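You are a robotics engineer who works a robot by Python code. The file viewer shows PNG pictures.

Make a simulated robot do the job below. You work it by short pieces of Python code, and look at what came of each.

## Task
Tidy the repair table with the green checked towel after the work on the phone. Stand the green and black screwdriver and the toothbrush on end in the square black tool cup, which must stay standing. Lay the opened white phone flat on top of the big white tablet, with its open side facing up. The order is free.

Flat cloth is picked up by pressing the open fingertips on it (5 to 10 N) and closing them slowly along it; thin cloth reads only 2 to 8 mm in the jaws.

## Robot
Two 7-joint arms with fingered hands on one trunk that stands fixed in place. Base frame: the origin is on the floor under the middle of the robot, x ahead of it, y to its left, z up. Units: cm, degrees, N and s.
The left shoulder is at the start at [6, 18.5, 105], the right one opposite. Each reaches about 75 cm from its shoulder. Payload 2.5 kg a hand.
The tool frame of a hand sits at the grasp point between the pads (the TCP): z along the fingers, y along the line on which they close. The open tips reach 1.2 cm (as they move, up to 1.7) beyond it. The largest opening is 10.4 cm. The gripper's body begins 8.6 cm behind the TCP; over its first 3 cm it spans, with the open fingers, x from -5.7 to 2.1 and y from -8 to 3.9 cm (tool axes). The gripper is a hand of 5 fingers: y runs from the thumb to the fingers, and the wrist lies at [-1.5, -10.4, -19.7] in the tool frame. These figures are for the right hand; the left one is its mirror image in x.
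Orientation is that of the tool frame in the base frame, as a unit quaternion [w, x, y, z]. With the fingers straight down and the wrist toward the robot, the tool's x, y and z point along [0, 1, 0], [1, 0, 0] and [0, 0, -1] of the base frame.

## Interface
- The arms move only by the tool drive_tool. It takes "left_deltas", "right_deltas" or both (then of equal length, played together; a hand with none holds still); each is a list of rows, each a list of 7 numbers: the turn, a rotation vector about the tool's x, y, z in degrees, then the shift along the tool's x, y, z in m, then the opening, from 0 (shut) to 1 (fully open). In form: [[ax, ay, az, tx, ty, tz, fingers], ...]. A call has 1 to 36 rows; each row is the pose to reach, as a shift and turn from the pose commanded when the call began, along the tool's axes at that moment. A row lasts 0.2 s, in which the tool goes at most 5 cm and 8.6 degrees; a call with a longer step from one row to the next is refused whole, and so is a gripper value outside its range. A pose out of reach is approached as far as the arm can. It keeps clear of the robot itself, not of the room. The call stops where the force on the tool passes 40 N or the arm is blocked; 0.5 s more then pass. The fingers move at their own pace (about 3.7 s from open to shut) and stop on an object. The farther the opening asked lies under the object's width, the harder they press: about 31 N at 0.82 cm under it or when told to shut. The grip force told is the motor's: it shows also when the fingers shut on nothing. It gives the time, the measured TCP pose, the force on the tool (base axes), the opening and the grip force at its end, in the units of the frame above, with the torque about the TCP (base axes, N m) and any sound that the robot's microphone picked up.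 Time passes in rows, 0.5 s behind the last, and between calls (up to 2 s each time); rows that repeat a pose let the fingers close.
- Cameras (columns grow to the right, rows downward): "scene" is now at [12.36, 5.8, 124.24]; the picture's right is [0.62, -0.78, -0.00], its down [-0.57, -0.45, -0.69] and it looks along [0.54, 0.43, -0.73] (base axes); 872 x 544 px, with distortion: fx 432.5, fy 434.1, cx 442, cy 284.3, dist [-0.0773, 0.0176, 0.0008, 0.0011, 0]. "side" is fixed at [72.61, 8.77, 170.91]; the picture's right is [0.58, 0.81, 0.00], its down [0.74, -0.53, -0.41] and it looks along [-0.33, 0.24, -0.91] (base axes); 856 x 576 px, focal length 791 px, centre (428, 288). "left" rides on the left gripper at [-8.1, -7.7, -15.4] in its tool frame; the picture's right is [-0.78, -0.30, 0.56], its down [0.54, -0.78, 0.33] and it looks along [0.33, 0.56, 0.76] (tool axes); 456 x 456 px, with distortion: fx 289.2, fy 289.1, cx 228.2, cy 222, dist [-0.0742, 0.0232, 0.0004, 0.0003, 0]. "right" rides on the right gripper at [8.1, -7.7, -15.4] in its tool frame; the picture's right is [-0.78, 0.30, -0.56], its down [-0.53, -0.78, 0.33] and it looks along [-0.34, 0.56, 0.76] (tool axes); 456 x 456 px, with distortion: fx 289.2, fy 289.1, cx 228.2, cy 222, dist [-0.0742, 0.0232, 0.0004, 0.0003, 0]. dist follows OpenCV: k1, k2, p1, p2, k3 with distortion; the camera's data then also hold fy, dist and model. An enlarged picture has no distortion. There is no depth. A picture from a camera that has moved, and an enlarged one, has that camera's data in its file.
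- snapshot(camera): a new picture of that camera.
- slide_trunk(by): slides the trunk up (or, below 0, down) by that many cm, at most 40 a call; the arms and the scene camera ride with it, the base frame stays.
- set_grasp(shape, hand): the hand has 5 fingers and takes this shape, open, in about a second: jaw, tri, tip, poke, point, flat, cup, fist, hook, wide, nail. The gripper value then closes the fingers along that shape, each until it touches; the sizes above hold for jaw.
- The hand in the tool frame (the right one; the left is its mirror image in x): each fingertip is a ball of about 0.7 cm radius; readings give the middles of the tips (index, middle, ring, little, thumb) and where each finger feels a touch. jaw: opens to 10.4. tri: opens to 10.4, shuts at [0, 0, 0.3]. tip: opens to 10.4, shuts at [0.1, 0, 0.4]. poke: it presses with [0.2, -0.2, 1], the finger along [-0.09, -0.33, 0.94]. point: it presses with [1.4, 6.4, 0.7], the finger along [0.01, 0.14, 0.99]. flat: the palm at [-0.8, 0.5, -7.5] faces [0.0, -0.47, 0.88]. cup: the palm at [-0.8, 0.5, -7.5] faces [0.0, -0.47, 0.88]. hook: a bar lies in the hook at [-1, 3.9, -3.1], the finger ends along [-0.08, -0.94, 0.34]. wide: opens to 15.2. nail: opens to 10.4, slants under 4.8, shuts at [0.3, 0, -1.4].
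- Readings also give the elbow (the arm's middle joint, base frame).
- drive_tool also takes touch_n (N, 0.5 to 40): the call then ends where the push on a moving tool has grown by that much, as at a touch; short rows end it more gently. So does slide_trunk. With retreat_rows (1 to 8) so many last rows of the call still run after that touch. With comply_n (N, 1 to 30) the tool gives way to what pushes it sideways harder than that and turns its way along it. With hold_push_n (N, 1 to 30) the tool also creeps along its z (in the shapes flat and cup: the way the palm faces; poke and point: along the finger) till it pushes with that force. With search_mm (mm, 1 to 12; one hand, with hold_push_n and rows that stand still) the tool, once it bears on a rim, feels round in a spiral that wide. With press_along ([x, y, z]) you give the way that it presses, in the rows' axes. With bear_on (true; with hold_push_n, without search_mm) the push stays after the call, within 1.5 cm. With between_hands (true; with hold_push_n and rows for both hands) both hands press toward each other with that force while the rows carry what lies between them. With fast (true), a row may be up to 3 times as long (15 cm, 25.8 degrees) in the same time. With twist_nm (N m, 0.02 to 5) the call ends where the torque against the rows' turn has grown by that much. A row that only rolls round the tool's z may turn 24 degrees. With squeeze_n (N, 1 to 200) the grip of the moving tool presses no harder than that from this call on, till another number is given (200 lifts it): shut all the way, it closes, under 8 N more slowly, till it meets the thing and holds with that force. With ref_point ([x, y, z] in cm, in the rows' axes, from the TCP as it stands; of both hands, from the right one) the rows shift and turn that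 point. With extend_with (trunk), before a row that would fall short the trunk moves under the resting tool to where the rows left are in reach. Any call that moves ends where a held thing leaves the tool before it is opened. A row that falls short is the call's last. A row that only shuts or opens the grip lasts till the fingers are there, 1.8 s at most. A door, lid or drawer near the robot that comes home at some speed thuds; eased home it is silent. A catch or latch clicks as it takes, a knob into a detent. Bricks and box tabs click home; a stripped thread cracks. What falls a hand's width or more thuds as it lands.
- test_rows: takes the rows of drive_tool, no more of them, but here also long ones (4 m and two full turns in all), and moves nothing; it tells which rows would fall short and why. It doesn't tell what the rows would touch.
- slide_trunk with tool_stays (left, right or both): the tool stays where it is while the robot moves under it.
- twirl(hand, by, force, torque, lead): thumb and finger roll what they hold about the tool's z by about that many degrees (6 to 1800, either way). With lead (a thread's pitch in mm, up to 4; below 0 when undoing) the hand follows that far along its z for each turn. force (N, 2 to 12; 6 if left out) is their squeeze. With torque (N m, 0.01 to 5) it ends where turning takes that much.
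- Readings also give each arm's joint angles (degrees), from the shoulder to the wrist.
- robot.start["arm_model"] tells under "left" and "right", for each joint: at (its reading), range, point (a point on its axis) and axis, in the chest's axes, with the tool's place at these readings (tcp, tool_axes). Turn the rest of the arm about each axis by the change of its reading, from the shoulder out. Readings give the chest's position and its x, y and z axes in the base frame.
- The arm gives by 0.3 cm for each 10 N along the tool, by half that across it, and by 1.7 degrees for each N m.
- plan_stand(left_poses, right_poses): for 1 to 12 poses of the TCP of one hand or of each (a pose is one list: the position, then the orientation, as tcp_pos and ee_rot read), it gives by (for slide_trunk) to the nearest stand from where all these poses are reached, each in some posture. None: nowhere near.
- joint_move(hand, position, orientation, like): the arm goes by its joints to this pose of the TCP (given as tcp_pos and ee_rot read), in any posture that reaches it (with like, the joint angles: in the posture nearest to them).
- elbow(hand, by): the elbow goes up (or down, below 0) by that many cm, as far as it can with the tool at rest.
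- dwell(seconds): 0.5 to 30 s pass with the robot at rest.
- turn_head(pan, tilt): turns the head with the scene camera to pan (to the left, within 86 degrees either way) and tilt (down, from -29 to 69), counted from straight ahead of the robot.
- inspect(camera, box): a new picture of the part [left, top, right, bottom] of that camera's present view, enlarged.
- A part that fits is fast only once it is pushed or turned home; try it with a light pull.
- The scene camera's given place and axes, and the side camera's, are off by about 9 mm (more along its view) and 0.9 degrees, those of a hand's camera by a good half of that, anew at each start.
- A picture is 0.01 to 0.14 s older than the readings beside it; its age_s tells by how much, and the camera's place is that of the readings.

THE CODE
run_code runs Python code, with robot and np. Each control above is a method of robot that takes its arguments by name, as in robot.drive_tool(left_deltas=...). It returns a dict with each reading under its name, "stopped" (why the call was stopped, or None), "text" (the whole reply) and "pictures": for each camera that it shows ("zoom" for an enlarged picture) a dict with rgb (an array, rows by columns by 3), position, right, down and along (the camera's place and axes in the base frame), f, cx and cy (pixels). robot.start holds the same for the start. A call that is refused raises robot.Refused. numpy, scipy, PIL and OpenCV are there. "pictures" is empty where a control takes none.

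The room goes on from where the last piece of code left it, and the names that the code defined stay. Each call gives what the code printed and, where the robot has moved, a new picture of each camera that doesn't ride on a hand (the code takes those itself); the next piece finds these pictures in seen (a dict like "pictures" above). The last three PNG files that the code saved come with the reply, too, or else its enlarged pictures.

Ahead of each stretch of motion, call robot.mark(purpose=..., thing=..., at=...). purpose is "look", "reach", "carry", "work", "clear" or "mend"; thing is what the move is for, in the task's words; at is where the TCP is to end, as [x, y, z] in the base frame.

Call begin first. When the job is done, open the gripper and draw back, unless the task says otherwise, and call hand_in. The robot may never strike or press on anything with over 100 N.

Request:
begin()

```text
The code runs in /workdir/runs/start0.
time: 0.0
left_tcp_pos: [38.0, 39.43, 105.07]
left_ee_rot: [0.001, 0.706, 0.708, 0.0]
left_wrist_force: [-0.7, 0.2, -0.1]
left_ft_torque: [0.0, 0.01, -0.01]
left_gripper_width: 10.35
left_grip_force: 0.0
left_shape: jaw
left_fingertips: [[-0.64, 5.79, 0.26], [1.13, 5.86, 0.36], [2.76, 5.98, 0.03], [4.21, 5.67, -1.88], [-0.01, -5.87, 0.24]]
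left_joint angles: [13.6, 99.5, 22.6, 100.6, 98.2, -87.2, 14.2]
left_elbow: [6.85, 44.84, 110.54]
right_tcp_pos: [48.51, 2.21, 109.06]
right_ee_rot: [0.0, 0.707, 0.707, -0.001]
right_wrist_force: [0.0, 0.8, 0.4]
right_ft_torque: [0.01, 0.01, -0.01]
right_gripper_width: 10.37
right_grip_force: 0.0
right_shape: jaw
right_fingertips: [[0.67, 5.8, 0.24], [-1.05, 5.88, 0.38], [-2.79, 5.91, -0.04], [-4.27, 5.69, -1.94], [-0.05, -5.95, 0.23]]
right_joint angles: [115.7, 9.4, -72.8, 75.7, -104.9, 101.6, -117.0]
right_elbow: [30.04, -20.95, 117.2]
trunk travel left (down, up): [-60.5, 24.5]
chest position: [0.3, 0.2, 105.01]
chest axes: [[1.0, 0.0002, -0.0032], [-0.0002, 1.0, -0.0021], [0.0032, 0.0021, 1.0]]
head pan, tilt: [38.4, 46.5]
at 0 s; pictures: scene, side
```

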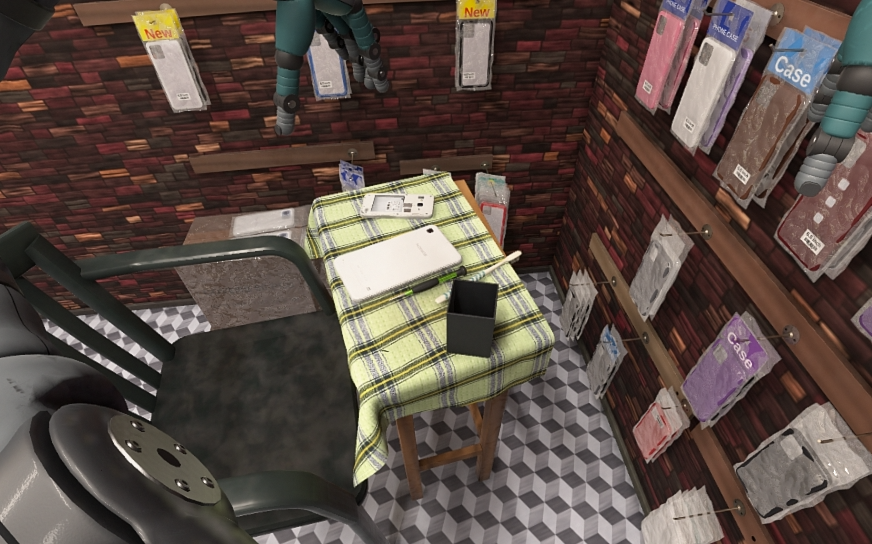

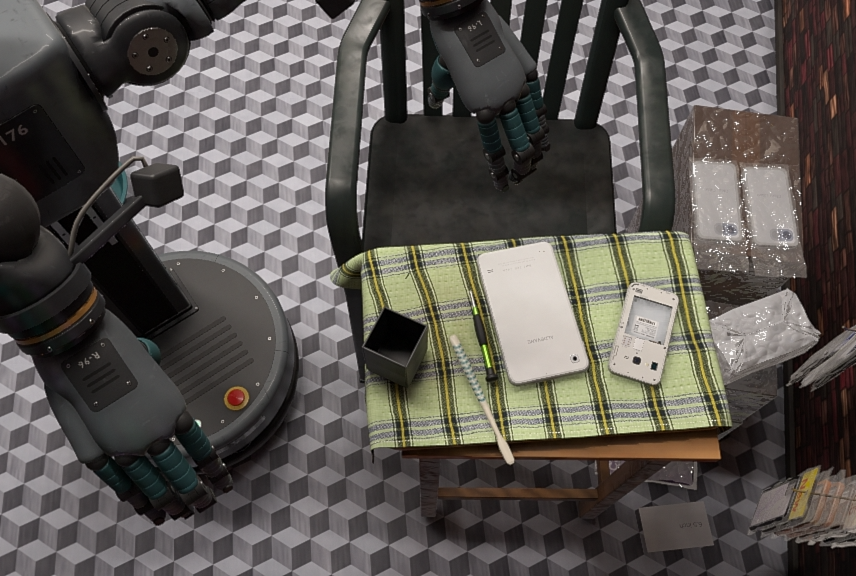

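```python
import numpy as np, cv2
from PIL import Image
print(robot.start.keys())
print(robot.start['arm_model'])
for k,p in robot.start['pictures'].items():
    print(k,{a:b for a,b in p.items() if a!='rgb'})
z1=robot.inspect(camera='side',box=[340,220,740,490])['pictures']['zoom']
z2=robot.inspect(camera='scene',box=[290,150,580,400])['pictures']['zoom']
for z in (z1,z2): print({a:b for a,b in z.items() if a!='rgb'}, z['rgb'].shape)
Image.fromarray(z1['rgb']).save('a.png');Image.fromarray(z2['rgb']).save('b.png')
```

```text
dict_keys(['stopped', 'text', 'time', 'left_tcp_pos', 'left_ee_rot', 'left_wrist_force', 'left_ft_torque', 'left_gripper_width', 'left_grip_force', 'left_shape', 'left_fingertips', 'left_joint angles', 'left_elbow', 'right_tcp_pos', 'right_ee_rot', 'right_wrist_force', 'right_ft_torque', 'right_gripper_width', 'right_grip_force', 'right_shape', 'right_fingertips', 'right_joint angles', 'right_elbow', 'trunk travel left (down, up)', 'chest position', 'chest axes', 'head pan, tilt', 'pictures', 'arm_model'])
{'left': {'at': [13.56, 99.49, 22.59, 100.62, 98.21, -87.16, 14.16], 'range': [[-66.0, 170.0], [-23.0, 147.0], [-147.0, 147.0], [2.0, 144.0], [-164.0, 164.0], [-115.0, 115.0], [-172.0, 172.0]], 'point': [[5.66, 12.26, 0.04], [5.66, 18.28, 0.05], [5.35, 26.26, 1.37], [6.22, 44.77, 5.61], [12.97, 44.68, 10.61], [26.85, 40.43, 20.1], [30.18, 40.45, 15.73]], 'axis': [[0.0, -1.0, -0.0021], [0.9714, -0.0005, 0.2375], [0.0392, -0.986, -0.1623], [0.5894, 0.154, -0.793], [-0.8003, 0.2451, -0.5472], [-0.1932, -0.9694, -0.1517], [-0.6066, -0.0035, 0.795]], 'slides': [False, False, False, False, False, False, False], 'tcp': [37.41, 39.01, 0.43], 'tool_axes': [[-0.0013, 1.0, 0.0033], [1.0, 0.0013, 0.006], [0.006, 0.0033, -1.0]]}, 'right': {'at': [115.75, 9.41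, -72.81, 75.66, -104.89, 101.63, -116.97], 'range': [[-66.0, 170.0], [-23.0, 147.0], [-147.0, 147.0], [2.0, 144.0], [-164.0, 164.0], [-115.0, 115.0], [-172.0, 172.0]], 'point': [[5.66, -12.7, -0.01], [5.66, -18.72, -0.02], [12.85, -20.05, 3.47], [29.64, -21.28, 12.29], [33.24, -14.95, 16.48], [37.24, 0.16, 23.98], [40.57, 0.18, 19.6]], 'axis': [[0.0, -1.0, -0.0021], [0.4373, 0.0019, -0.8993], [0.8872, -0.1645, 0.4311], [-0.4612, -0.2933, 0.8374], [0.2306, 0.8717, 0.4324], [-0.7095, 0.4547, -0.5383], [0.6057, 0.0032, -0.7957]], 'slides': [False, False, False, False, False, False, False], 'tcp': [47.77, 1.74, 4.31], 'tool_axes': [[-0.0008, 1.0, 0.0034], [1.0, 0.0008, 0.0049], [0.0049, 0.0034, -1.0]]}}
scene {'position': array([ 12.36,   5.8 , 124.24]), 'right': array([ 6.219e-01, -7.831e-01, -3.000e-04]), 'down': array([-0.57  , -0.4523, -0.6859]), 'along': array([ 0.537 ,  0.4268, -0.7277]), 'f': 432.5, 'cx': 442.0, 'cy': 284.3, 'fy': 434.1, 'dist': array([-0.0773,  0.0176,  0.0008,  0.0011,  0.    ]), 'model': 'radial', 'age_s': 0.034}
right {'position': array([ 40.67,  10.38, 124.43]), 'right': array([ 0.2984, -0.7748,  0.5572]), 'down': array([-0.7773, -0.5362, -0.3293]), 'along': array([ 0.5538, -0.3349, -0.7623]), 'f': 289.2, 'cx': 228.2, 'cy': 222.0, 'fy': 289.1, 'dist': array([-0.0742,  0.0232,  0.0004,  0.0003,  0.    ]), 'model': 'radial', 'age_s': 0.025}
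left {'position': array([ 30.33,  31.4 , 120.44]), 'right': array([-0.2954, -0.7766, -0.5566]), 'down': array([-0.7779,  0.5337, -0.3318]), 'along': array([ 0.5546,  0.3349, -0.7617]), 'f': 289.2, 'cx': 228.2, 'cy': 222.0, 'fy': 289.1, 'dist': array([-0.0742,  0.0232,  0.0004,  0.0003,  0.    ]), 'model': 'radial', 'age_s': 0.031}
side {'position': array([ 72.61,   8.77, 170.91]), 'right': array([0.5821, 0.8131, 0.    ]), 'down': array([ 0.7421, -0.5312, -0.4087]), 'along': array([-0.3323,  0.2379, -0.9127]), 'f': 791.3, 'cx': 428.0, 'cy': 288.0, 'age_s': 0.026}
{'position': array([ 72.61,   8.77, 170.91]), 'right': array([0.5821, 0.8131, 0.    ]), 'down': array([ 0.7421, -0.5312, -0.4087]), 'along': array([-0.3323,  0.2379, -0.9127]), 'f': 1688.1, 'cx': 189.1, 'cy': 145.1, 'age_s': 0.026} (576, 856, 3)
{'position': array([ 12.36,   5.8 , 124.24]), 'right': array([ 6.219e-01, -7.831e-01, -3.000e-04]), 'down': array([-0.57  , -0.4523, -0.6859]), 'along': array([ 0.537 ,  0.4268, -0.7277]), 'f': 930.7, 'cx': 451.9, 'cy': 293.2, 'age_s': 0.034} (545, 872, 3)
at 0 s; pictures: a.png, b.png
```

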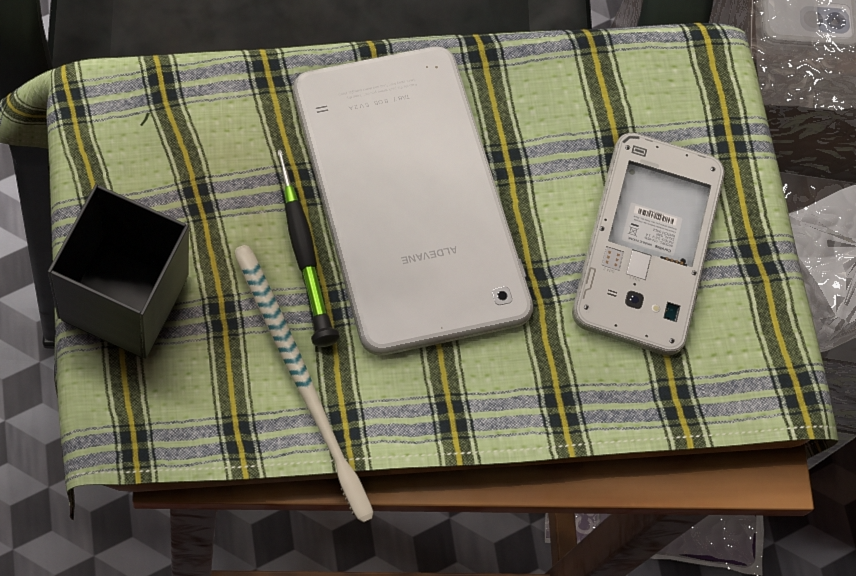

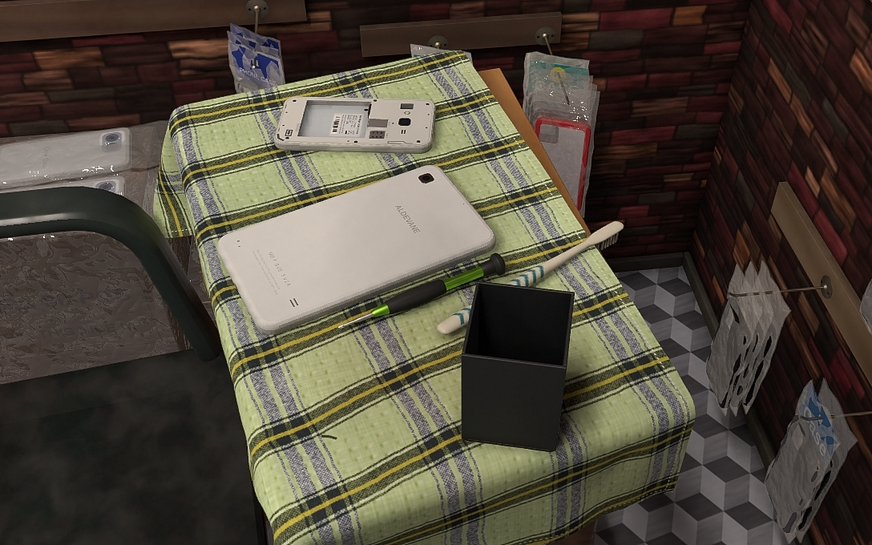

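```python
Z={}
def zoom(cam,box,name):
    z=robot.inspect(camera=cam,box=box)['pictures']['zoom']; Z[name]=z
    Image.fromarray(z['rgb']).save(name+'.png'); return z
Z['a']=z1;Z['b']=z2
P0=robot.start['pictures']
Image.fromarray(np.hstack([P0['left']['rgb'],P0['right']['rgb']])).resize((1824,912)).save('h.png')
zoom('side',[345,280,565,480],'s1');zoom('scene',[385,235,535,365],'c1');
```

```text
at 0 s; pictures: h.png, s1.png, c1.png
```

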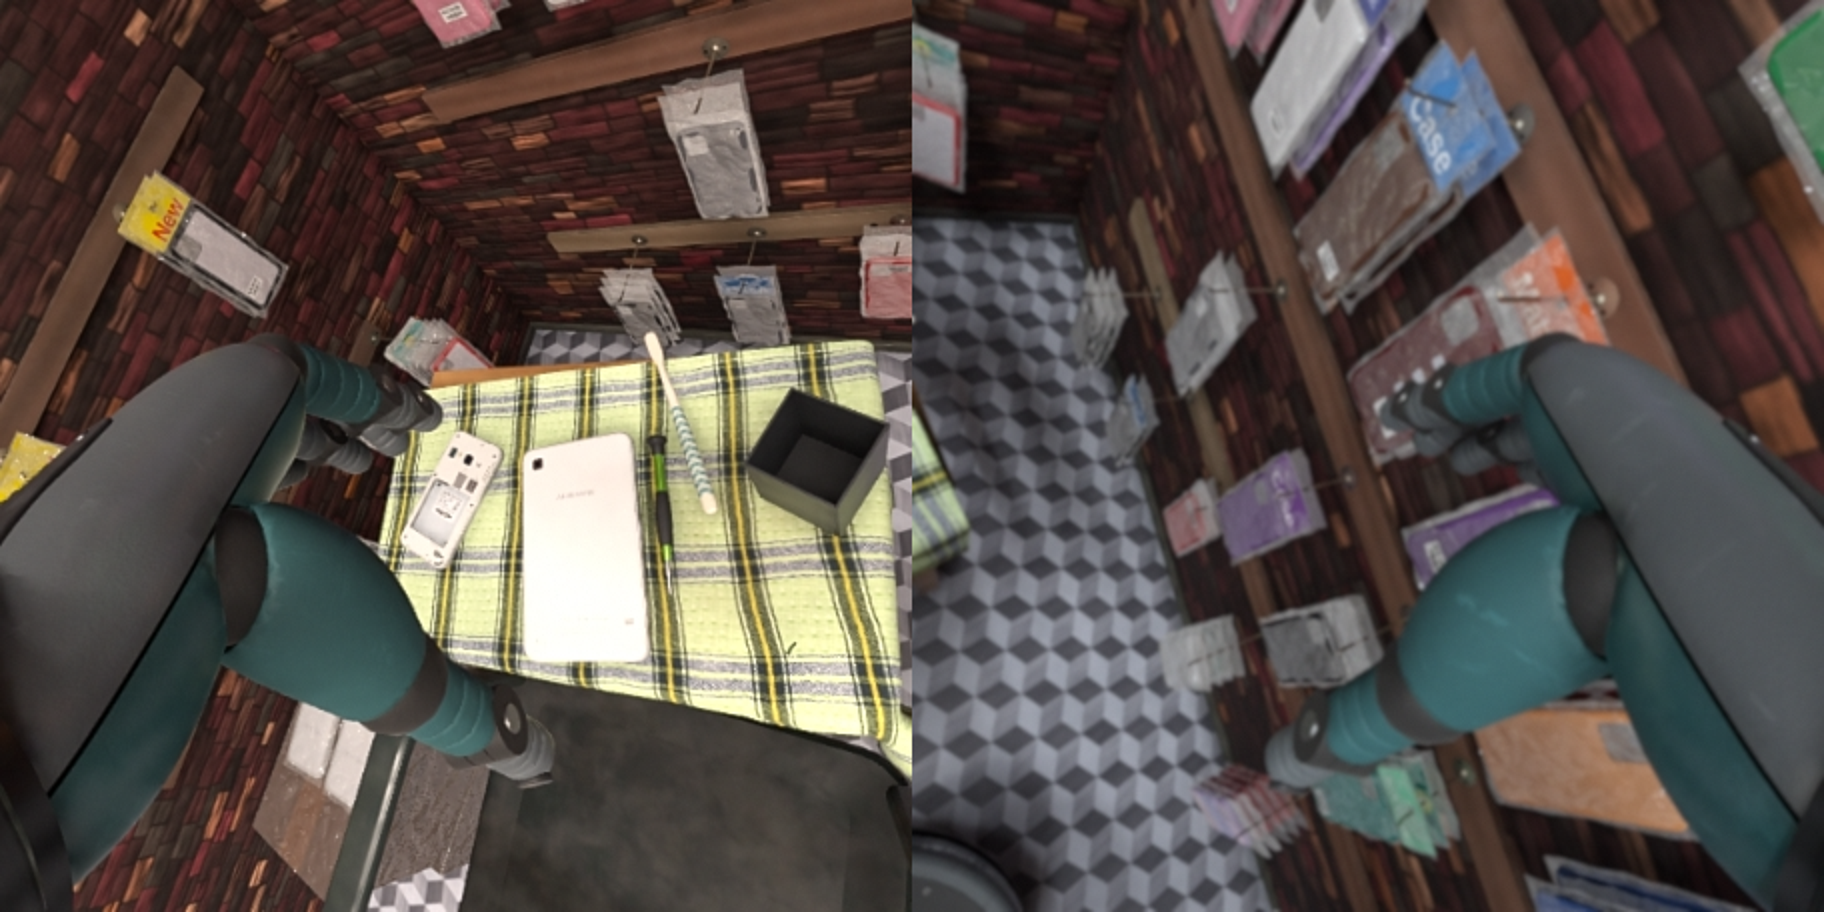

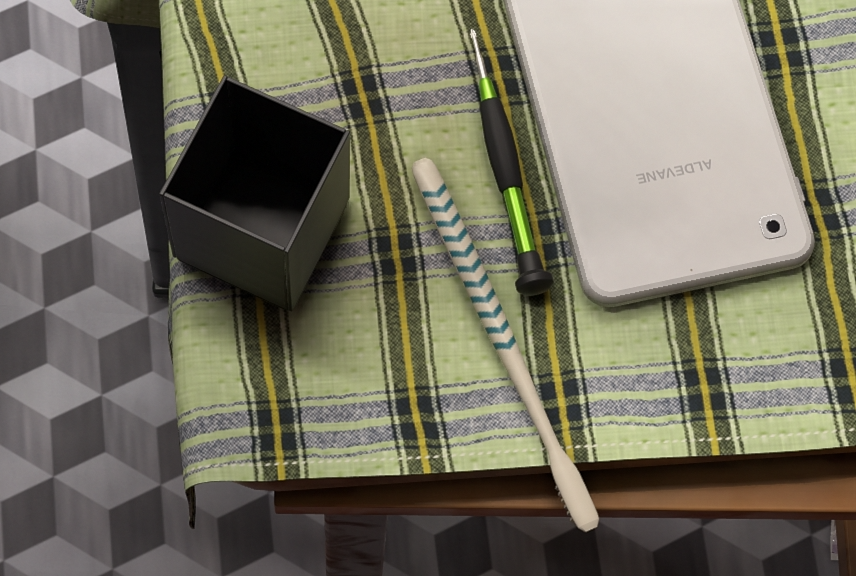

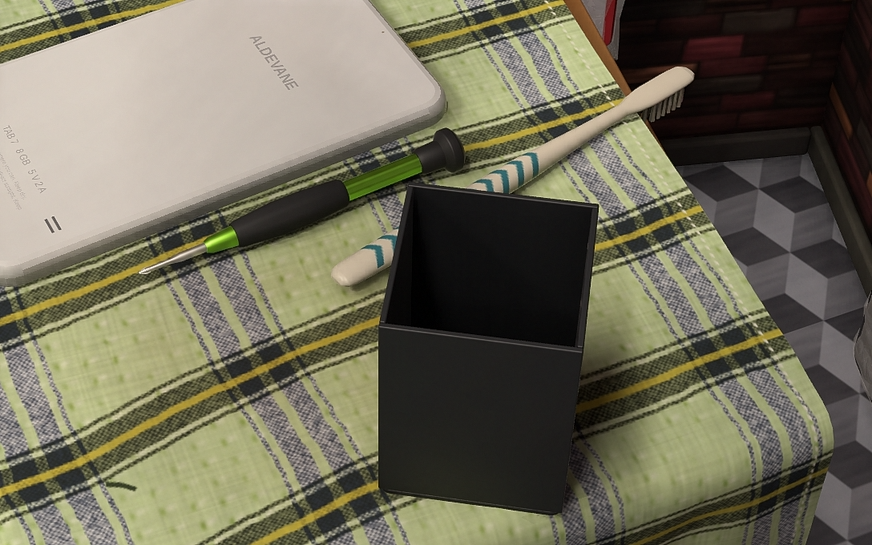

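```python
zoom('left',[300,150,456,306],'l1');zoom('left',[185,195,335,345],'l2');zoom('side',[570,260,720,400],'s2');
```

```text
at 0 s; pictures: l1.png, l2.png, s2.png
```

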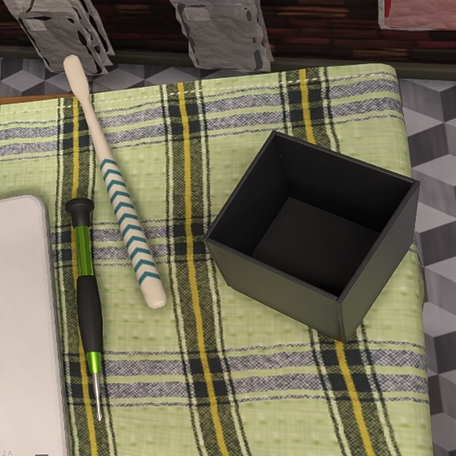

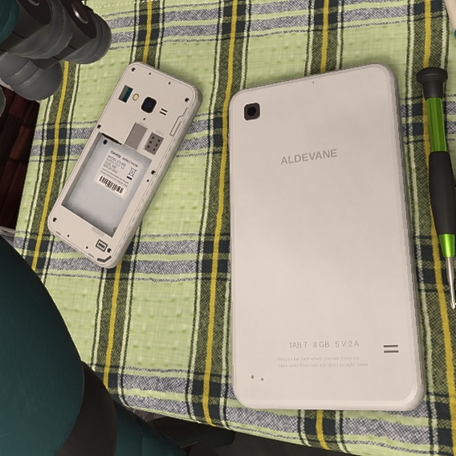

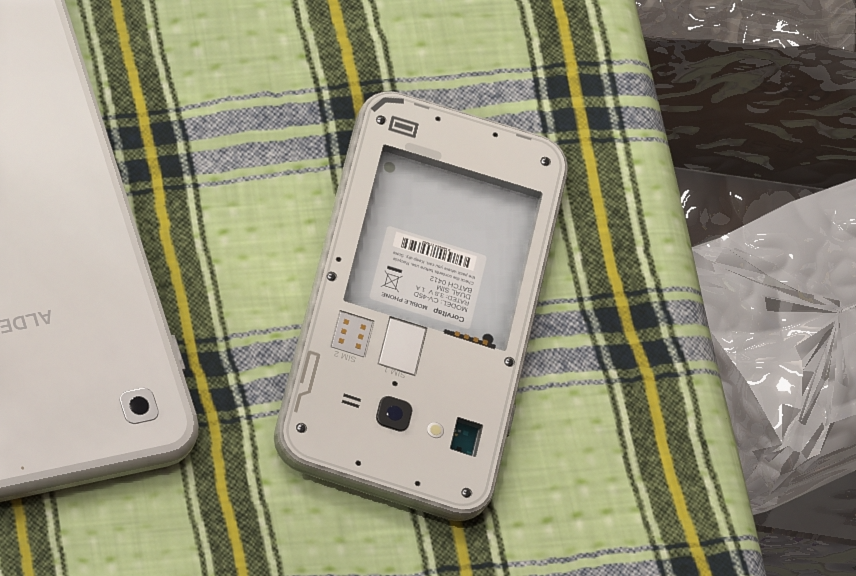

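```python
zoom('scene',[345,175,450,240],'c2');zoom('scene',[320,215,480,315],'c3');zoom('side',[455,230,625,395],'s3');
```

```text
at 0 s; pictures: c2.png, c3.png, s3.png
```

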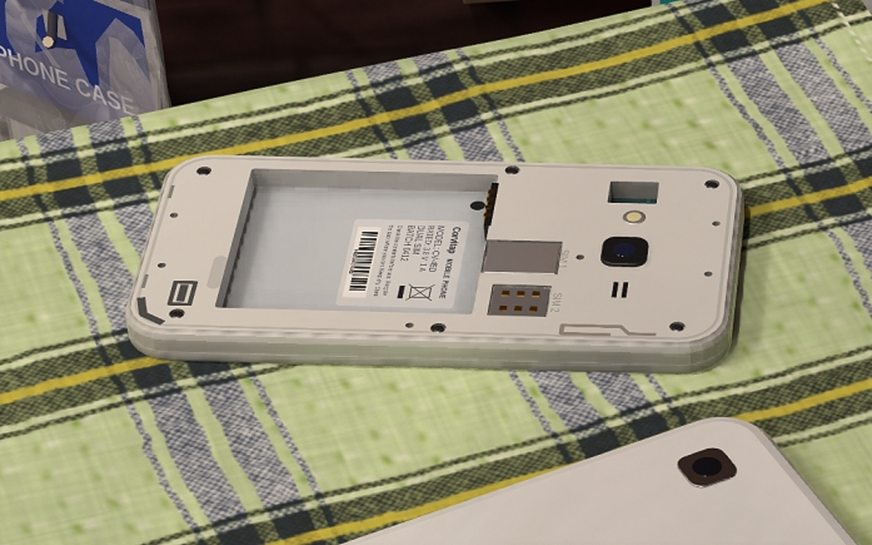

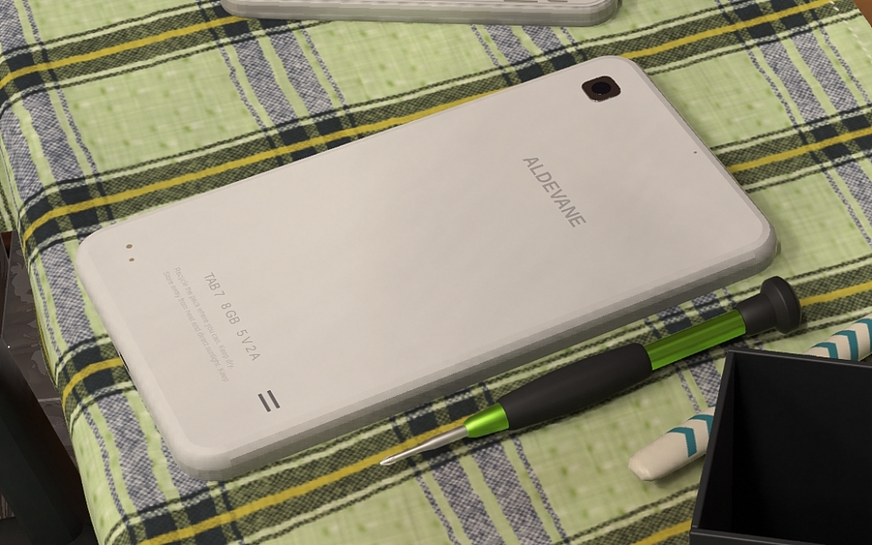

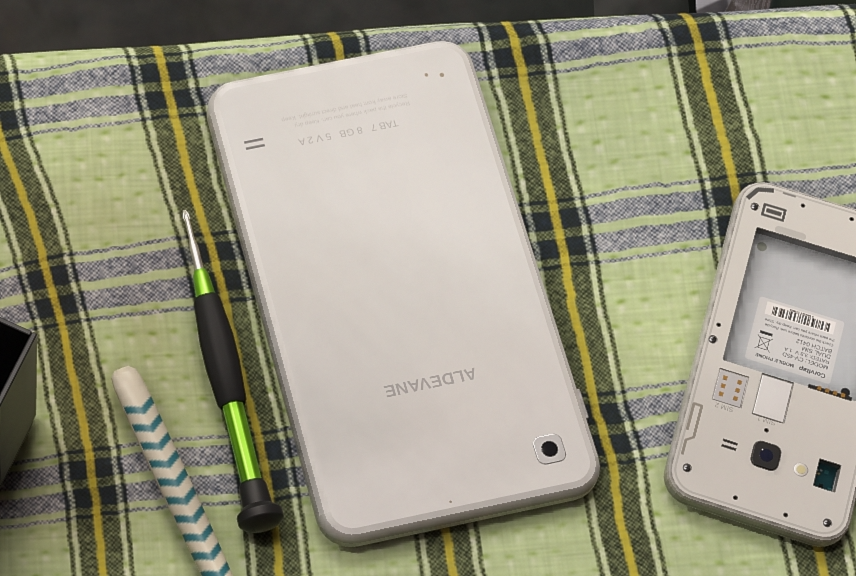

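```python
from scipy.spatial.transform import Rotation as Rot
from scipy.optimize import least_squares
np.set_printoptions(precision=2,suppress=True,linewidth=160)
camof={'a':'side','b':'scene','s1':'side','s2':'side','s3':'side','c1':'scene','c2':'scene','c3':'scene','l1':'left','l2':'left'}
obs={
'cupA':{'s1':(225,78),'c1':(380,323),'l1':(340,300)},
'cupB':{'s1':(348,129),'c1':(409,184),'l1':(205,238)},
'cupC':{'s1':(287,251),'c1':(599,205),'l1':(274,130)},
'cupD':{'s1':(160,194),'c1':(583,350),'l1':(419,181)},
'sdtip':{'s1':(472,30),'c1':(139,273),'l1':(100,420),'s3':(185,210),'c3':(380,463)},
'sdg1':{'s3':(206,294),'c3':(503,415),'l1':(94,352)},
'tabcam':{'s3':(549,449),'c3':(601,88),'l2':(252,111),'c2':(707,466),'s2':(139,405)},
'tabdot1':{'s3':(441,75),'c3':(129,246),'l2':(252,377)},
'tabdot2':{'s3':(427,75),'c3':(131,260),'l2':(262,380)},
'tabmic':{'s3':(450,501),'c3':(696,152),'l2':(313,83)},
'tabspk':{'s3':(254,143),'c3':(268,401),'l2':(391,349)},
'ph1':{'s2':(381,120),'c2':(176,314),'l2':(110,254)},
'ph2':{'s2':(545,161),'c2':(204,171),'l2':(55,219)},
'ph3':{'s2':(466,492),'c2':(712,184),'l2':(134,69)},
'ph4':{'s2':(301,427),'c2':(677,326),'l2':(191,99)},
'phcam':{'s2':(394,412),'c2':(624,250),'l2':(148,105)},
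'ph5':{'s2':(331,276),'c2':(438,328),'l2':(154,172)},
'thread':{'a':(141,125),'c1':(135,489)},
}
def camR(p): return np.array([p['right'],p['down'],p['along']]).T
corr={c:np.zeros(6) for c in ('side','scene','left','right')}
def proj(p,X,c=np.zeros(6)):
    R=camR(p)@Rot.from_rotvec(np.radians(c[3:])).as_matrix()
    o=p['position']+camR(p)@c[:3]
    v=(np.asarray(X)-o)@R
    return np.stack([p['f']*v[...,0]/v[...,2]+p['cx'],p.get('fy',p['f'])*v[...,1]/v[...,2]+p['cy']],-1)
def ray(p,uv,c=np.zeros(6)):
    R=camR(p)@Rot.from_rotvec(np.radians(c[3:])).as_matrix()
    o=p['position']+camR(p)@c[:3]
    d=R@np.array([(uv[0]-p['cx'])/p['f'],(uv[1]-p['cy'])/p.get('fy',p['f']),1]); return o,d/np.linalg.norm(d)
def tri(o,use=True):
    A=np.zeros((3,3));b=np.zeros(3);rs=[]
    for n,uv in o.items():
        p,d=ray(Z[n],uv,corr[camof[n]] if use else np.zeros(6));M=np.eye(3)-np.outer(d,d);A+=M;b+=M@p;rs.append((p,M))
    X=np.linalg.solve(A,b);return X,np.array([np.linalg.norm(M@(X-p)) for p,M in rs])
for k,o in obs.items(): print(k,*tri(o,False))
names=list(obs);cams=['side','scene','left']
def res(x):
    r=[]
    cs={c:x[6*i:6*i+6] for i,c in enumerate(cams)}
    for c in cams:
        s=0.55 if c=='left' else 1
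        r+=list(cs[c]/(s*np.array([.45,.45,.7,.52,.52,.52])))
    X=dict(zip(names,x[18:].reshape(-1,3)))
    for k in names:
        for n,uv in obs[k].items(): r+=list((proj(Z[n],X[k],cs[camof[n]])-uv)/1.5)
    for g in (['cupA','cupB','cupC','cupD'],['ph1','ph2','ph3','ph4','ph5'],['tabdot1','tabdot2','tabmic','tabspk']):
        m=np.mean([X[k][2] for k in g]); r+=[(X[k][2]-m)/0.05 for k in g]
    return np.array(r)
x0=np.concatenate([np.zeros(18)]+[tri(obs[k],False)[0] for k in names])
s=least_squares(res,x0,loss='soft_l1')
for i,c in enumerate(cams): corr[c]=s.x[6*i:6*i+6];print(c,corr[c])
for k,o in obs.items(): print(k,*tri(o))
def onz(n,uv,z):
    o,d=ray(Z[n],uv,corr[camof[n]]);return o+d*(z-o[2])/d[2]
```

```text
cupA [39.34 26.66 82.45] [0.58 0.41 0.61]
cupB [44.28 29.44 82.62] [0.52 0.42 0.62]
cupC [47.22 24.32 82.5 ] [0.5  0.53 0.72]
cupD [42.16 21.5  82.39] [0.52 0.5  0.69]
sdtip [41.03 38.71 74.87] [0.53 0.24 0.73 0.49 0.26]
sdg1 [44.32 37.31 74.93] [0.53 0.33 0.58]
tabcam [56.57 43.58 75.66] [0.55 0.34 0.91 0.34 0.53]
tabdot1 [42.26 50.19 75.48] [0.69 0.29 0.57]
tabdot2 [41.91 49.76 75.39] [0.67 0.3  0.56]
tabmic [56.01 39.6  75.34] [0.64 0.52 0.78]
tabspk [40.4  42.55 75.32] [0.63 0.29 0.56]
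ph1 [53.41 56.47 75.28] [0.73 0.48 0.75]
ph2 [57.61 59.67 75.45] [0.7  0.42 0.64]
ph3 [64.46 50.18 75.37] [0.68 0.52 0.75]
ph4 [59.91 47.36 75.32] [0.59 0.53 0.67]
phcam [61.24 50.11 75.42] [0.69 0.49 0.75]
ph5 [56.65 51.51 75.35] [0.67 0.44 0.67]
thread [34.49 32.52 74.5 ] [0.29 0.29]
side [ 0.12 -0.2  -0.12  0.2   0.22 -0.16]
scene [-0.13  0.54  1.28 -0.1  -0.38  0.3 ]
left [-0.01 -0.13 -0.16  0.05  0.19 -0.06]
cupA [39.08 26.88 82.2 ] [0.06 0.07 0.03]
cupB [44.05 29.69 82.25] [0.03 0.02 0.03]
cupC [46.96 24.57 82.18] [0.01 0.03 0.02]
cupD [41.87 21.75 82.19] [0.03 0.03 0.03]
sdtip [40.78 39.2  74.25] [0.02 0.02 0.03 0.02 0.02]
sdg1 [44.12 37.63 74.47] [0.07 0.05 0.06]
tabcam [56.44 44.21 74.81] [0.02 0.01 0.01 0.01 0.  ]
tabdot1 [42.12 50.7  74.8 ] [0.02 0.   0.02]
tabdot2 [41.77 50.26 74.72] [0.01 0.01 0.02]
tabmic [55.89 39.99 74.74] [0.02 0.05 0.06]
tabspk [40.22 42.92 74.78] [0.   0.01 0.01]
ph1 [53.39 57.1  74.49] [0.04 0.1  0.13]
ph2 [57.63 60.35 74.64] [0.01 0.02 0.02]
ph3 [64.46 50.71 74.62] [0.01 0.01 0.01]
ph4 [59.86 47.85 74.62] [0.09 0.08 0.16]
phcam [61.22 50.63 74.69] [0.03 0.02 0.05]
ph5 [56.61 52.05 74.61] [0.   0.01 0.01]
thread [34.14 33.21 73.79] [0. 0.]
at 0 s; pictures: none, as the robot has not moved
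```

```python
more={
'sdcap':{'s1':(534,283),'c1':(452,150),'l1':(80,204)},
'sdg2a':{'s3':(234,404),'c3':(647,356),'l1':(86,276)},
'sdg2b':{'s3':(251,481),'c3':(741,322),'l1':(81,226)},
'tbend':{'s1':(423,160),'c1':(334,277),'l1':(157,305)},
'tbhead':{'s1':(589,528),'c1':(692,73),'l1':(70,57)},
'tbneck':{'s1':(556,454),'c1':(626,105),'l1':(85,100)},
'tbstripe':{'s1':(506,347),'c1':(535,163),'l1':(108,160)},
'cupbA':{'c1':(378,490),'l1':(343,342)},
'cupbC':{'s1':(291,308),'l1':(288,198)},
}
for k,o in more.items(): print(k,*tri(o))
def ortho(pic,c,z,x0,x1,y0,y1,s=20):
    # picture: up = +x, left = +y
    xs=np.arange(x1,x0,-1/s);ys=np.arange(y1,y0,-1/s)
    X,Y=np.meshgrid(xs,ys,indexing='ij')
    uv=proj(pic,np.stack([X,Y,np.full_like(X,z)],-1),c).astype(np.float32)
    im=cv2.remap(pic['rgb'],uv[...,0],uv[...,1],cv2.INTER_CUBIC).copy()
    for x in range(int(np.ceil(x0/5)*5),int(x1)+1,5):
        r=int((x1-x)*s);cv2.line(im,(0,r),(im.shape[1],r),(255,0,0),1);cv2.putText(im,'x%d'%x,(2,r-2),0,.5,(255,255,0),1)
    for y in range(int(np.ceil(y0/5)*5),int(y1)+1,5):
        r=int((y1-y)*s);cv2.line(im,(r,0),(r,im.shape[0]),(255,0,0),1);cv2.putText(im,'y%d'%y,(r+2,12),0,.5,(255,255,0),1)
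    return im
Image.fromarray(ortho(Z['a'],corr['side'],74.5,28,75,15,68,22)).save('o.png')
```

```text
sdcap [52.35 33.92 74.63] [0.04 0.04 0.03]
sdg2a [48.27 35.82 74.57] [0.05 0.04 0.01]
sdg2b [51.06 34.53 74.59] [0.04 0.06 0.07]
tbend [44.77 33.4  74.55] [0.01 0.06 0.07]
tbhead [62.22 29.42 73.93] [0.04 0.09 0.08]
tbneck [58.83 30.26 74.07] [0.07 0.1  0.1 ]
tbstripe [53.93 31.19 74.43] [0.05 0.08 0.08]
cupbA [39.11 27.   73.66] [0.06 0.06]
cupbC [46.82 24.72 73.73] [0.04 0.04]
at 0 s; pictures: o.png
```

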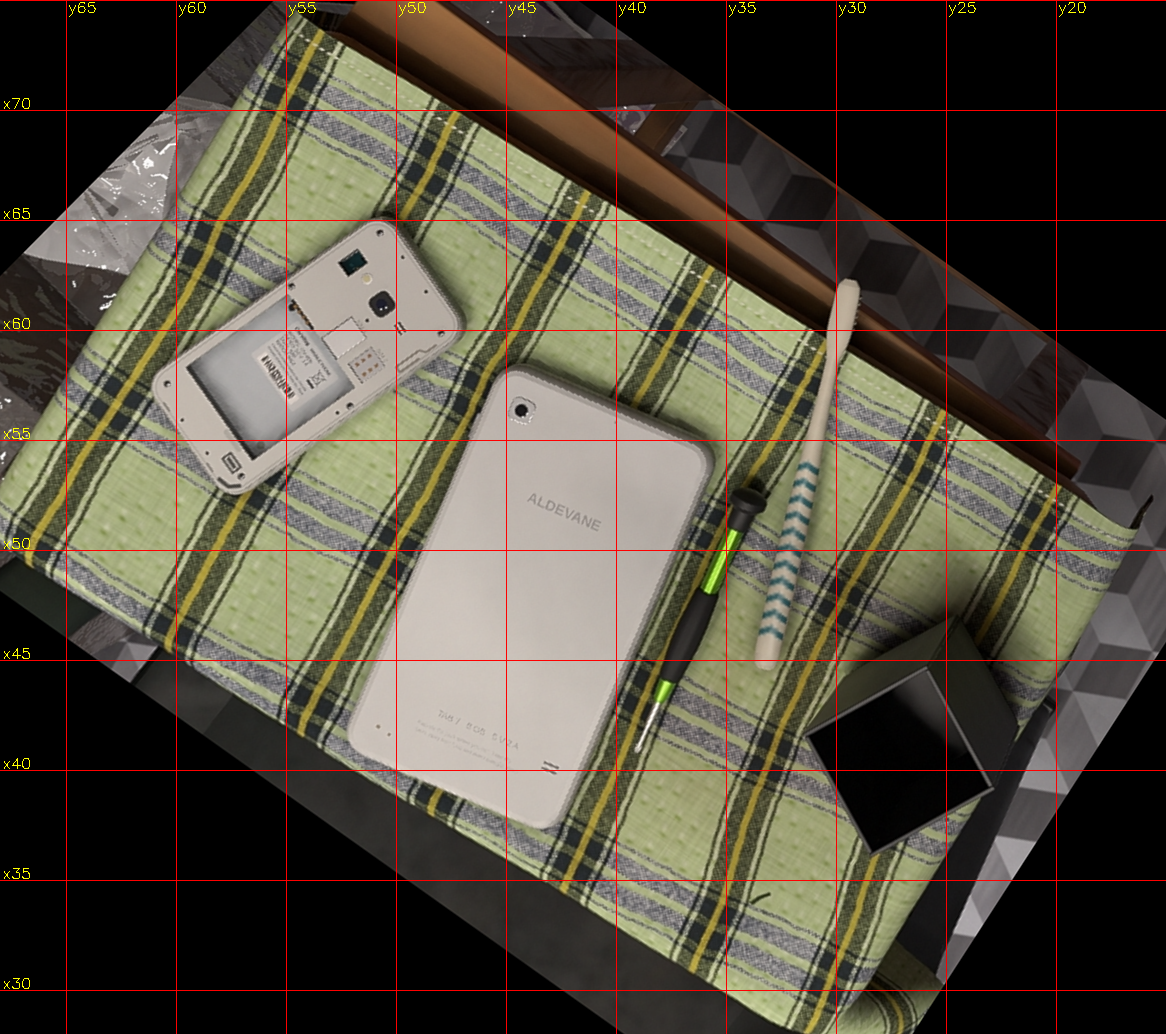

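```python
am=robot.start['arm_model']['left']
q0=np.array(am['at']);rng=np.array(am['range']);pts=np.array(am['point']);axs=np.array(am['axis']);axs/=np.linalg.norm(axs,axis=1)[:,None]
CH=np.array(robot.start['chest position']);CA=np.array(robot.start['chest axes']).T
T0=np.array(am['tool_axes']).T
def fk(q,dz=0,full=False):
    R=np.eye(3);t=np.zeros(3);P=[]
    for i in range(7):
        P.append(R@pts[i]+t)
        Ri=Rot.from_rotvec(axs[i]*np.radians(q[i]-q0[i])).as_matrix()
        t=R@(pts[i]-Ri@pts[i])+t;R=R@Ri
    o=CH+[0,0,dz]
    p=CA@(R@np.array(am['tcp'])+t)+o
    if full: return p,CA@R@T0,np.array(P)@CA.T+o
    return p,CA@R@T0
print(fk(q0,0,True))
def ik(p,R,qs,dz=0,w=0.002):
    def f(q):
        a,B=fk(q,dz);return np.concatenate([a-p,np.degrees(Rot.from_matrix(B@R.T).as_rotvec())*.3,w*(q-qs)])
    s=least_squares(f,np.clip(qs,rng[:,0]+2.1,rng[:,1]-2.1),bounds=(rng[:,0]+2,rng[:,1]-2),max_nfev=60)
    return s.x,np.linalg.norm(s.fun[:6])
def quat(R): 
    x,y,z,w=Rot.from_matrix(R).as_quat();return [w,x,y,z]
def mat(q): return Rot.from_quat([q[1],q[2],q[3],q[0]]).as_matrix()
def unit(v): v=np.array(v,float);return v/np.linalg.norm(v)
def rot(ax,deg): return Rot.from_rotvec(unit(ax)*np.radians(deg)).as_matrix()
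def down(y):
    y=unit([y[0],y[1],0]);z=np.array([0,0,-1.]);return np.array([np.cross(y,z),y,z]).T
def pose(p,R): return [float(v) for v in list(p)+quat(R)]
tb0=np.array([44.77,33.4,74.3]);tbd=unit([62.22-44.77,29.42-33.4,0])
sd0=np.array([40.78,39.2,74.3]);sdd=unit([52.35-40.78,33.92-39.2,0])
for nm,o,d,l in (('tb',tb0,tbd,10.5),('sd',sd0,sdd,10.3)):
  left=np.array([-d[1],d[0],0])
  for opt,y in ((1,-left),(2,left)):
    for a in (-20,-10,0,10,20,30,40):
        R=rot(left,a)@down(y);p=o+l*d
        r=robot.plan_stand(left_poses=[pose(p,R)])
        print(nm,opt,a,'wrist',p+R@[1.5,-10.4,-19.7],r.get('by'))
for a in (0,5,10,15):
    y=np.array([.818,.575,0]);R=rot([-.575,.818,0],-a)@down(y);p=np.array([58.85,54,74.7])
    print('ph',a,p+R@[1.5,-10.4,-19.7],robot.plan_stand(left_poses=[pose(p,R)])['text'])
```

```text
(array([ 37.7 ,  39.22, 105.24]), array([[-0.,  1.,  0.],
       [ 1.,  0.,  0.],
       [ 0.,  0., -1.]]), array([[  5.96,  12.46, 105.01],
       [  5.96,  18.48, 105.  ],
       [  5.65,  26.46, 106.31],
       [  6.53,  44.98, 110.51],
       [ 13.3 ,  44.9 , 115.48],
       [ 27.21,  40.68, 124.94],
       [ 30.52,  40.69, 120.56]]))
tb 1 -20 wrist [52.12 42.39 93.32] None
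tb 1 -10 wrist [55.42 41.64 93.96] None
tb 1 0 wrist [58.78 40.87 94.  ] None
tb 1 10 wrist [62.1  40.12 93.44] None
tb 1 20 wrist [65.26 39.39 92.3 ] None
tb 1 30 wrist [68.19 38.73 90.61] None
tb 1 40 wrist [70.79 38.13 88.43] None
tb 2 -20 wrist [44.75 22.74 92.3 ] 0.0
tb 2 -10 wrist [47.92 22.01 93.44] -10.0
tb 2 0 wrist [51.23 21.26 94.  ] -10.0
tb 2 10 wrist [54.59 20.49 93.96] -10.0
tb 2 20 wrist [57.89 19.74 93.32] None
tb 2 30 wrist [61.03 19.02 92.11] None
tb 2 40 wrist [63.92 18.37 90.36] None
sd 1 -20 wrist [49.62 46.6  93.32] None
sd 1 -10 wrist [52.7  45.19 93.96] None
sd 1 0 wrist [55.83 43.76 94.  ] None
sd 1 10 wrist [58.92 42.35 93.44] None
sd 1 20 wrist [61.88 41.   92.3 ] None
sd 1 30 wrist [64.61 39.76 90.61] None
sd 1 40 wrist [67.03 38.65 88.43] None
sd 2 -20 wrist [38.42 28.84 92.3 ] 0.0
sd 2 -10 wrist [41.38 27.5  93.44] 0.0
sd 2 0 wrist [44.47 26.09 94.  ] 0.0
sd 2 10 wrist [47.6  24.66 93.96] -10.0
sd 2 20 wrist [50.68 23.25 93.32] -10.0
sd 2 30 wrist [53.61 21.91 92.11] -10.0
sd 2 40 wrist [56.31 20.68 90.36] None
ph 0 [49.48 49.25 94.4 ] by: None
ph 5 [48.11 48.28 93.42] by: None
ph 10 [46.81 47.37 92.29] by: -10.0
ph 15 [45.6  46.52 91.04] by: -10.0
at 0 s; pictures: scene, side
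```

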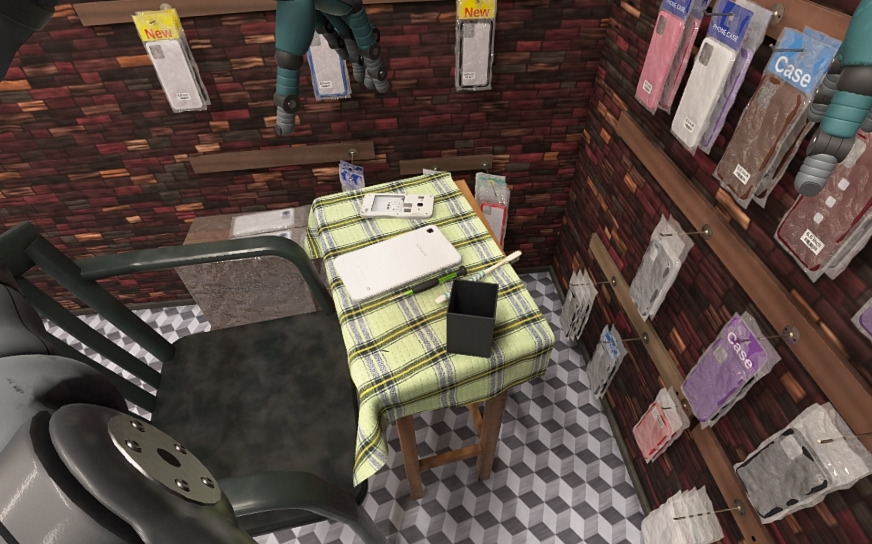

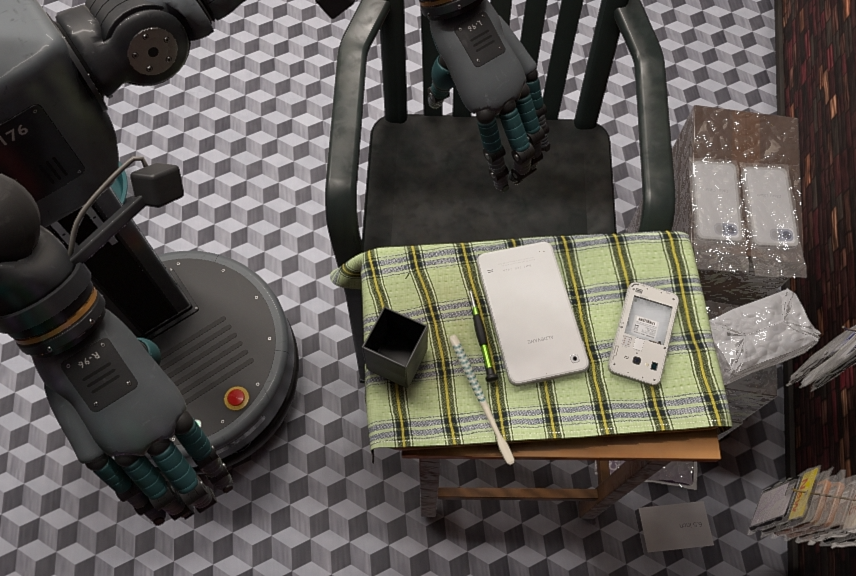

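```python
phc=np.array([58.85,54,74.7]);phy=unit([.818,.575,0]);phl=np.array([phy[1],-phy[0],0])
for a in (0,2,4,6):
    out=[]
    for back in (0,.5,1,1.5,2,2.5,3,3.5):
        R=rot(-phl,-a)@down(phy);p=phc-back*phy
        out.append((back,round(np.linalg.norm((p+R@[1.5,-10.4,-19.7])[:2]-[5.96,18.48]),1),robot.plan_stand(left_poses=[pose(p,R)])['by']))
    print(a,[(b,float(c),d) for b,c,d in out])
R=down(phy)
for back in (0,1,2):
    q,e=ik(phc-back*phy,R,q0,-10);print(back,q,e)
def rel(p0,R0,p,R,g): return [float(v) for v in list(np.degrees(Rot.from_matrix(R0.T@R).as_rotvec()))+list(R0.T@(p-p0)/100)+[g]]
pS=np.array(robot.start['left_tcp_pos']);RS=mat(robot.start['left_ee_rot'])
for back in (0,1,1.5,2,2.5,3):
    print(back,robot.test_rows(left_deltas=[rel(pS,RS,phc-back*phy+[0,0,10.6],R,1)])['text'])
def und(p,uv):
    K=np.array([[p['f'],0,p['cx']],[0,p.get('fy',p['f']),p['cy']],[0,0,1]])
    if 'dist' not in p: return np.array(uv,float)
    return cv2.undistortPoints(np.array([[uv]],float),K,p['dist'],P=K)[0,0]
def onz2(p,cam,uv,z):
    o,d=ray(p,und(p,uv),corr[cam]);return o+d*(z-o[2])/d[2]
print('wall',[onz2(P0['scene'],'scene',uv,0) for uv in ((552,273),(600,390),(645,510),(100,315))])
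Z['S0']=P0['side'];Z['C0']=P0['scene'];camof['S0']='side';camof['C0']='scene'
for z in (65,70): print('armrest',z,onz('S0',(345,120),z),onz('S0',(340,210),z),onz2(P0['scene'],'scene',(270,485),z), onz('S0',(655,130),z),onz2(P0['scene'],'scene',(270,245),z))
```

```text
0 [(0, 53.3, None), (0.5, 52.8, None), (1, 52.3, None), (1.5, 51.8, None), (2, 51.3, None), (2.5, 50.8, None), (3, 50.3, None), (3.5, 49.8, -10.0)]
2 [(0, 52.6, None), (0.5, 52.1, None), (1, 51.6, None), (1.5, 51.1, None), (2, 50.6, None), (2.5, 50.1, None), (3, 49.6, -10.0), (3.5, 49.1, -10.0)]
4 [(0, 51.9, None), (0.5, 51.4, None), (1, 50.9, None), (1.5, 50.4, None), (2, 49.9, -10.0), (2.5, 49.4, -10.0), (3, 48.9, -10.0), (3.5, 48.4, -10.0)]
6 [(0, 51.3, None), (0.5, 50.8, None), (1, 50.3, None), (1.5, 49.8, -10.0), (2, 49.3, -10.0), (2.5, 48.8, -10.0), (3, 48.3, -10.0), (3.5, 47.8, -10.0)]
0 [ 84.37  37.84 -33.87   9.34  35.11 -55.05   3.47] 0.4001420521157758
1 [ 77.31  41.58 -30.41  23.18  33.84 -61.96   8.17] 0.01564105137263994
2 [ 70.53  44.79 -27.44  35.27  33.68 -66.9   12.4 ] 0.007727494893096693
0 left hand would fall short: row 1 (row 1: joint 1 at its end (1 is at the shoulder); short by 2.9 cm and 3.0 degrees; no clear posture reaches the last pose from here; it does with the tool turned by [9.0, -12.0, 0.0] degrees about the base axes; with extend_with the robot looks for a place from which the rows are in reach)
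left fingertips at the last pose, as now bent (base frame): [[63.9, 56.8, 85.0], [63.0, 58.2, 84.9], [62.1, 59.7, 85.4], [61.0, 60.7, 87.3], [54.0, 50.5, 85.1]]
1 left hand would fall short: row 1 (row 1: joint 1 at its end (1 is at the shoulder); short by 1.8 cm and 2.0 degrees; another posture of the arm reaches the last pose; with extend_with the robot looks for a place from which the rows are in reach)
left fingertips at the last pose, as now bent (base frame): [[63.1, 56.2, 85.0], [62.2, 57.6, 84.9], [61.3, 59.1, 85.4], [60.2, 60.1, 87.3], [53.1, 50.0, 85.1]]
1.5 left hand would fall short: row 1 (row 1: joint 1 at its end (1 is at the shoulder); short by 1.0 cm and 1.0 degrees; another posture of the arm reaches the last pose; with extend_with the robot looks for a place from which the rows are in reach)
left fingertips at the last pose, as now bent (base frame): [[62.7, 55.9, 85.0], [61.8, 57.3, 84.9], [60.9, 58.8, 85.4], [59.8, 59.9, 87.3], [52.7, 49.7, 85.1]]
2 left hand would fall short: row 1 (row 1: joint 1 at its end (1 is at the shoulder); short by 0.7 cm and 1.0 degrees; another posture of the arm reaches the last pose; with extend_with the robot looks for a place from which the rows are in reach)
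left fingertips at the last pose, as now bent (base frame): [[62.2, 55.6, 85.0], [61.4, 57.1, 84.9], [60.5, 58.5, 85.4], [59.4, 59.6, 87.3], [52.3, 49.4, 85.1]]
2.5 every row is in reach
left fingertips at the last pose, as now bent (base frame): [[61.8, 55.3, 85.0], [60.9, 56.8, 84.9], [60.0, 58.2, 85.3], [58.9, 59.3, 87.3], [51.9, 49.1, 85.1]]
3 every row is in reach
left fingertips at the last pose, as now bent (base frame): [[61.4, 55.0, 85.0], [60.5, 56.5, 84.9], [59.6, 57.9, 85.3], [58.5, 59.0, 87.3], [51.5, 48.8, 85.1]]
wall [array([134.32,  48.11,   0.  ]), array([97.33, 10.42,  0.  ]), array([ 71.27, -14.99,   0.  ]), array([  8.29, 173.12,   0.  ])]
armrest 65 [ 1.62 43.65 65.  ] [15.27 33.85 65.  ] [12.88 35.9  65.  ] [32.3  83.52 65.  ] [41.83 75.15 65.  ]
armrest 70 [ 4.96 42.02 70.  ] [17.97 32.67 70.  ] [12.86 33.33 70.  ] [34.2  80.01 70.  ] [39.31 69.2  70.  ]
at 0 s; pictures: scene, side
```

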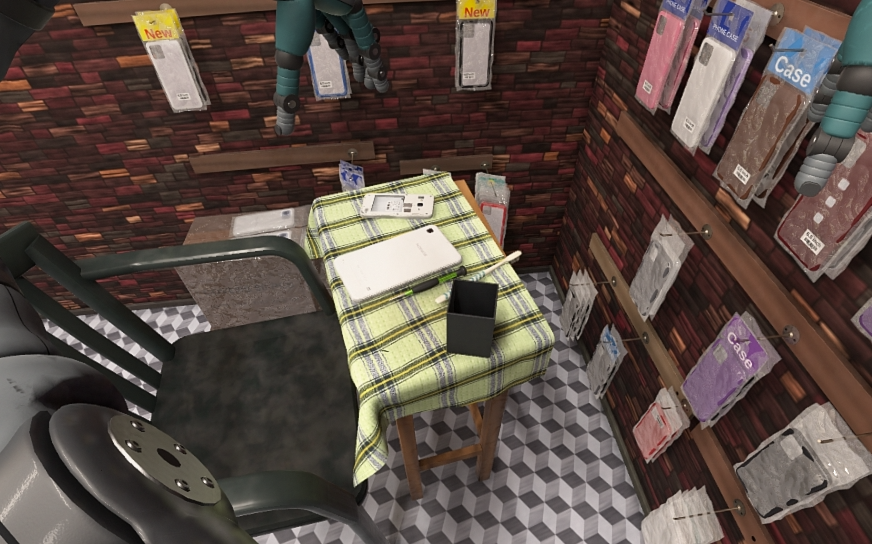

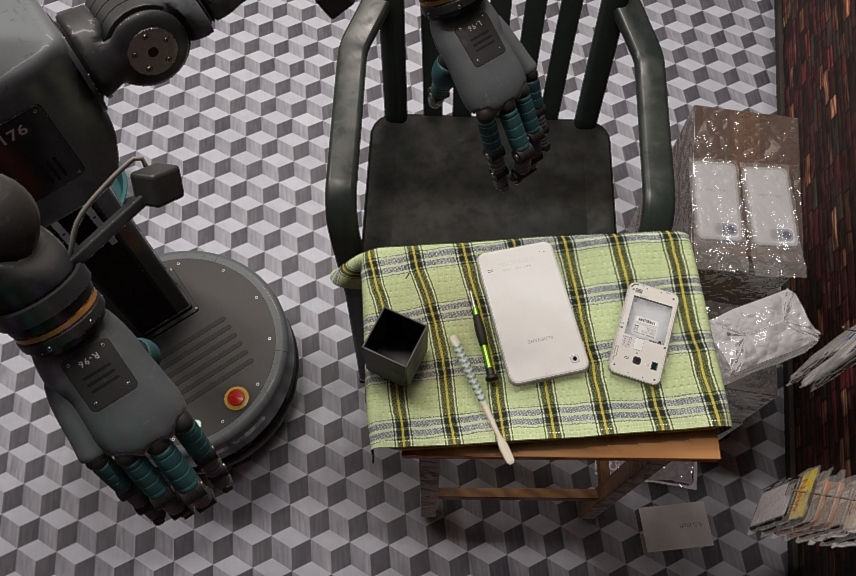

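```python
def patch(pic,c,x,y,z,r=1.5,s=15):
    g=np.arange(-r,r,1/s);X,Y=np.meshgrid(x+g,y+g,indexing='ij')
    uv=proj(pic,np.stack([X,Y,np.full_like(X,z)],-1),c).astype(np.float32)
    a=cv2.GaussianBlur(cv2.remap(pic['rgb'],uv[...,0],uv[...,1],cv2.INTER_LINEAR).astype(float).mean(2),(0,0),1.2)
    a-=a.mean();return a/np.linalg.norm(a)
def sweep(n1,n2,x,y,r=1.5,zs=np.arange(72.5,75.5,.02)):
    sc=[(patch(Z[n1],corr[camof[n1]],x,y,z,r)*patch(Z[n2],corr[camof[n2]],x,y,z,r)).sum() for z in zs]
    return round(float(zs[np.argmax(sc)]),2),round(float(max(sc)),2)
for xy in ((51,52.5),(50,58),(63,44),(66,56),(58,35),(56,26),(38,35),(33,31)): print(xy,sweep('a','b',*xy))
# phone and tablet outlines
ph=[onz('s2',uv,74.55) for uv in ((353,115),(285,425),(567,160),(493,490),(400,93),(540,131),(310,470),(460,510))]
for p in ph: print('ph',(p-phc)@phy,(p-phc)@phl)
tbl=[onz('s3',uv,74.7) for uv in ((211,125),(316,500),(472,65),(596,455),(240,76),(435,41),(360,535),(575,490))]
print(np.array(tbl))
zoom('side',[400,30,590,210],'t1');zoom('scene',[250,0,420,150],'t2');zoom('scene',[740,0,872,210],'t3');
```

```text
(51, 52.5) (73.86, 0.99)
(50, 58) (73.88, 1.0)
(63, 44) (73.86, 0.99)
(66, 56) (73.88, 0.99)
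(58, 35) (73.8, 0.97)
(56, 26) (73.88, 0.92)
(38, 35) (73.86, 1.0)
(33, 31) (73.9, 0.99)
ph -3.5916221912098965 -5.465320993466876
ph -3.112223027096626 5.637412031685152
ph 3.327334143648438 -6.215460277947391
ph 3.4837721681116522 5.555264030066289
ph -2.3256794933910543 -6.750208136053126
ph 2.2838093273400037 -6.937576350328702
ph -2.023611606351743 6.812239657488314
ph 2.6607804079355013 6.529310737673358
[[38.61 42.06 74.7 ]
 [53.   36.02 74.7 ]
 [42.45 51.98 74.7 ]
 [57.61 45.48 74.7 ]
 [37.57 44.27 74.7 ]
 [40.79 51.47 74.7 ]
 [54.98 36.5  74.7 ]
 [58.2  43.98 74.7 ]]
at 0 s; pictures: t1.png, t2.png, t3.png
```

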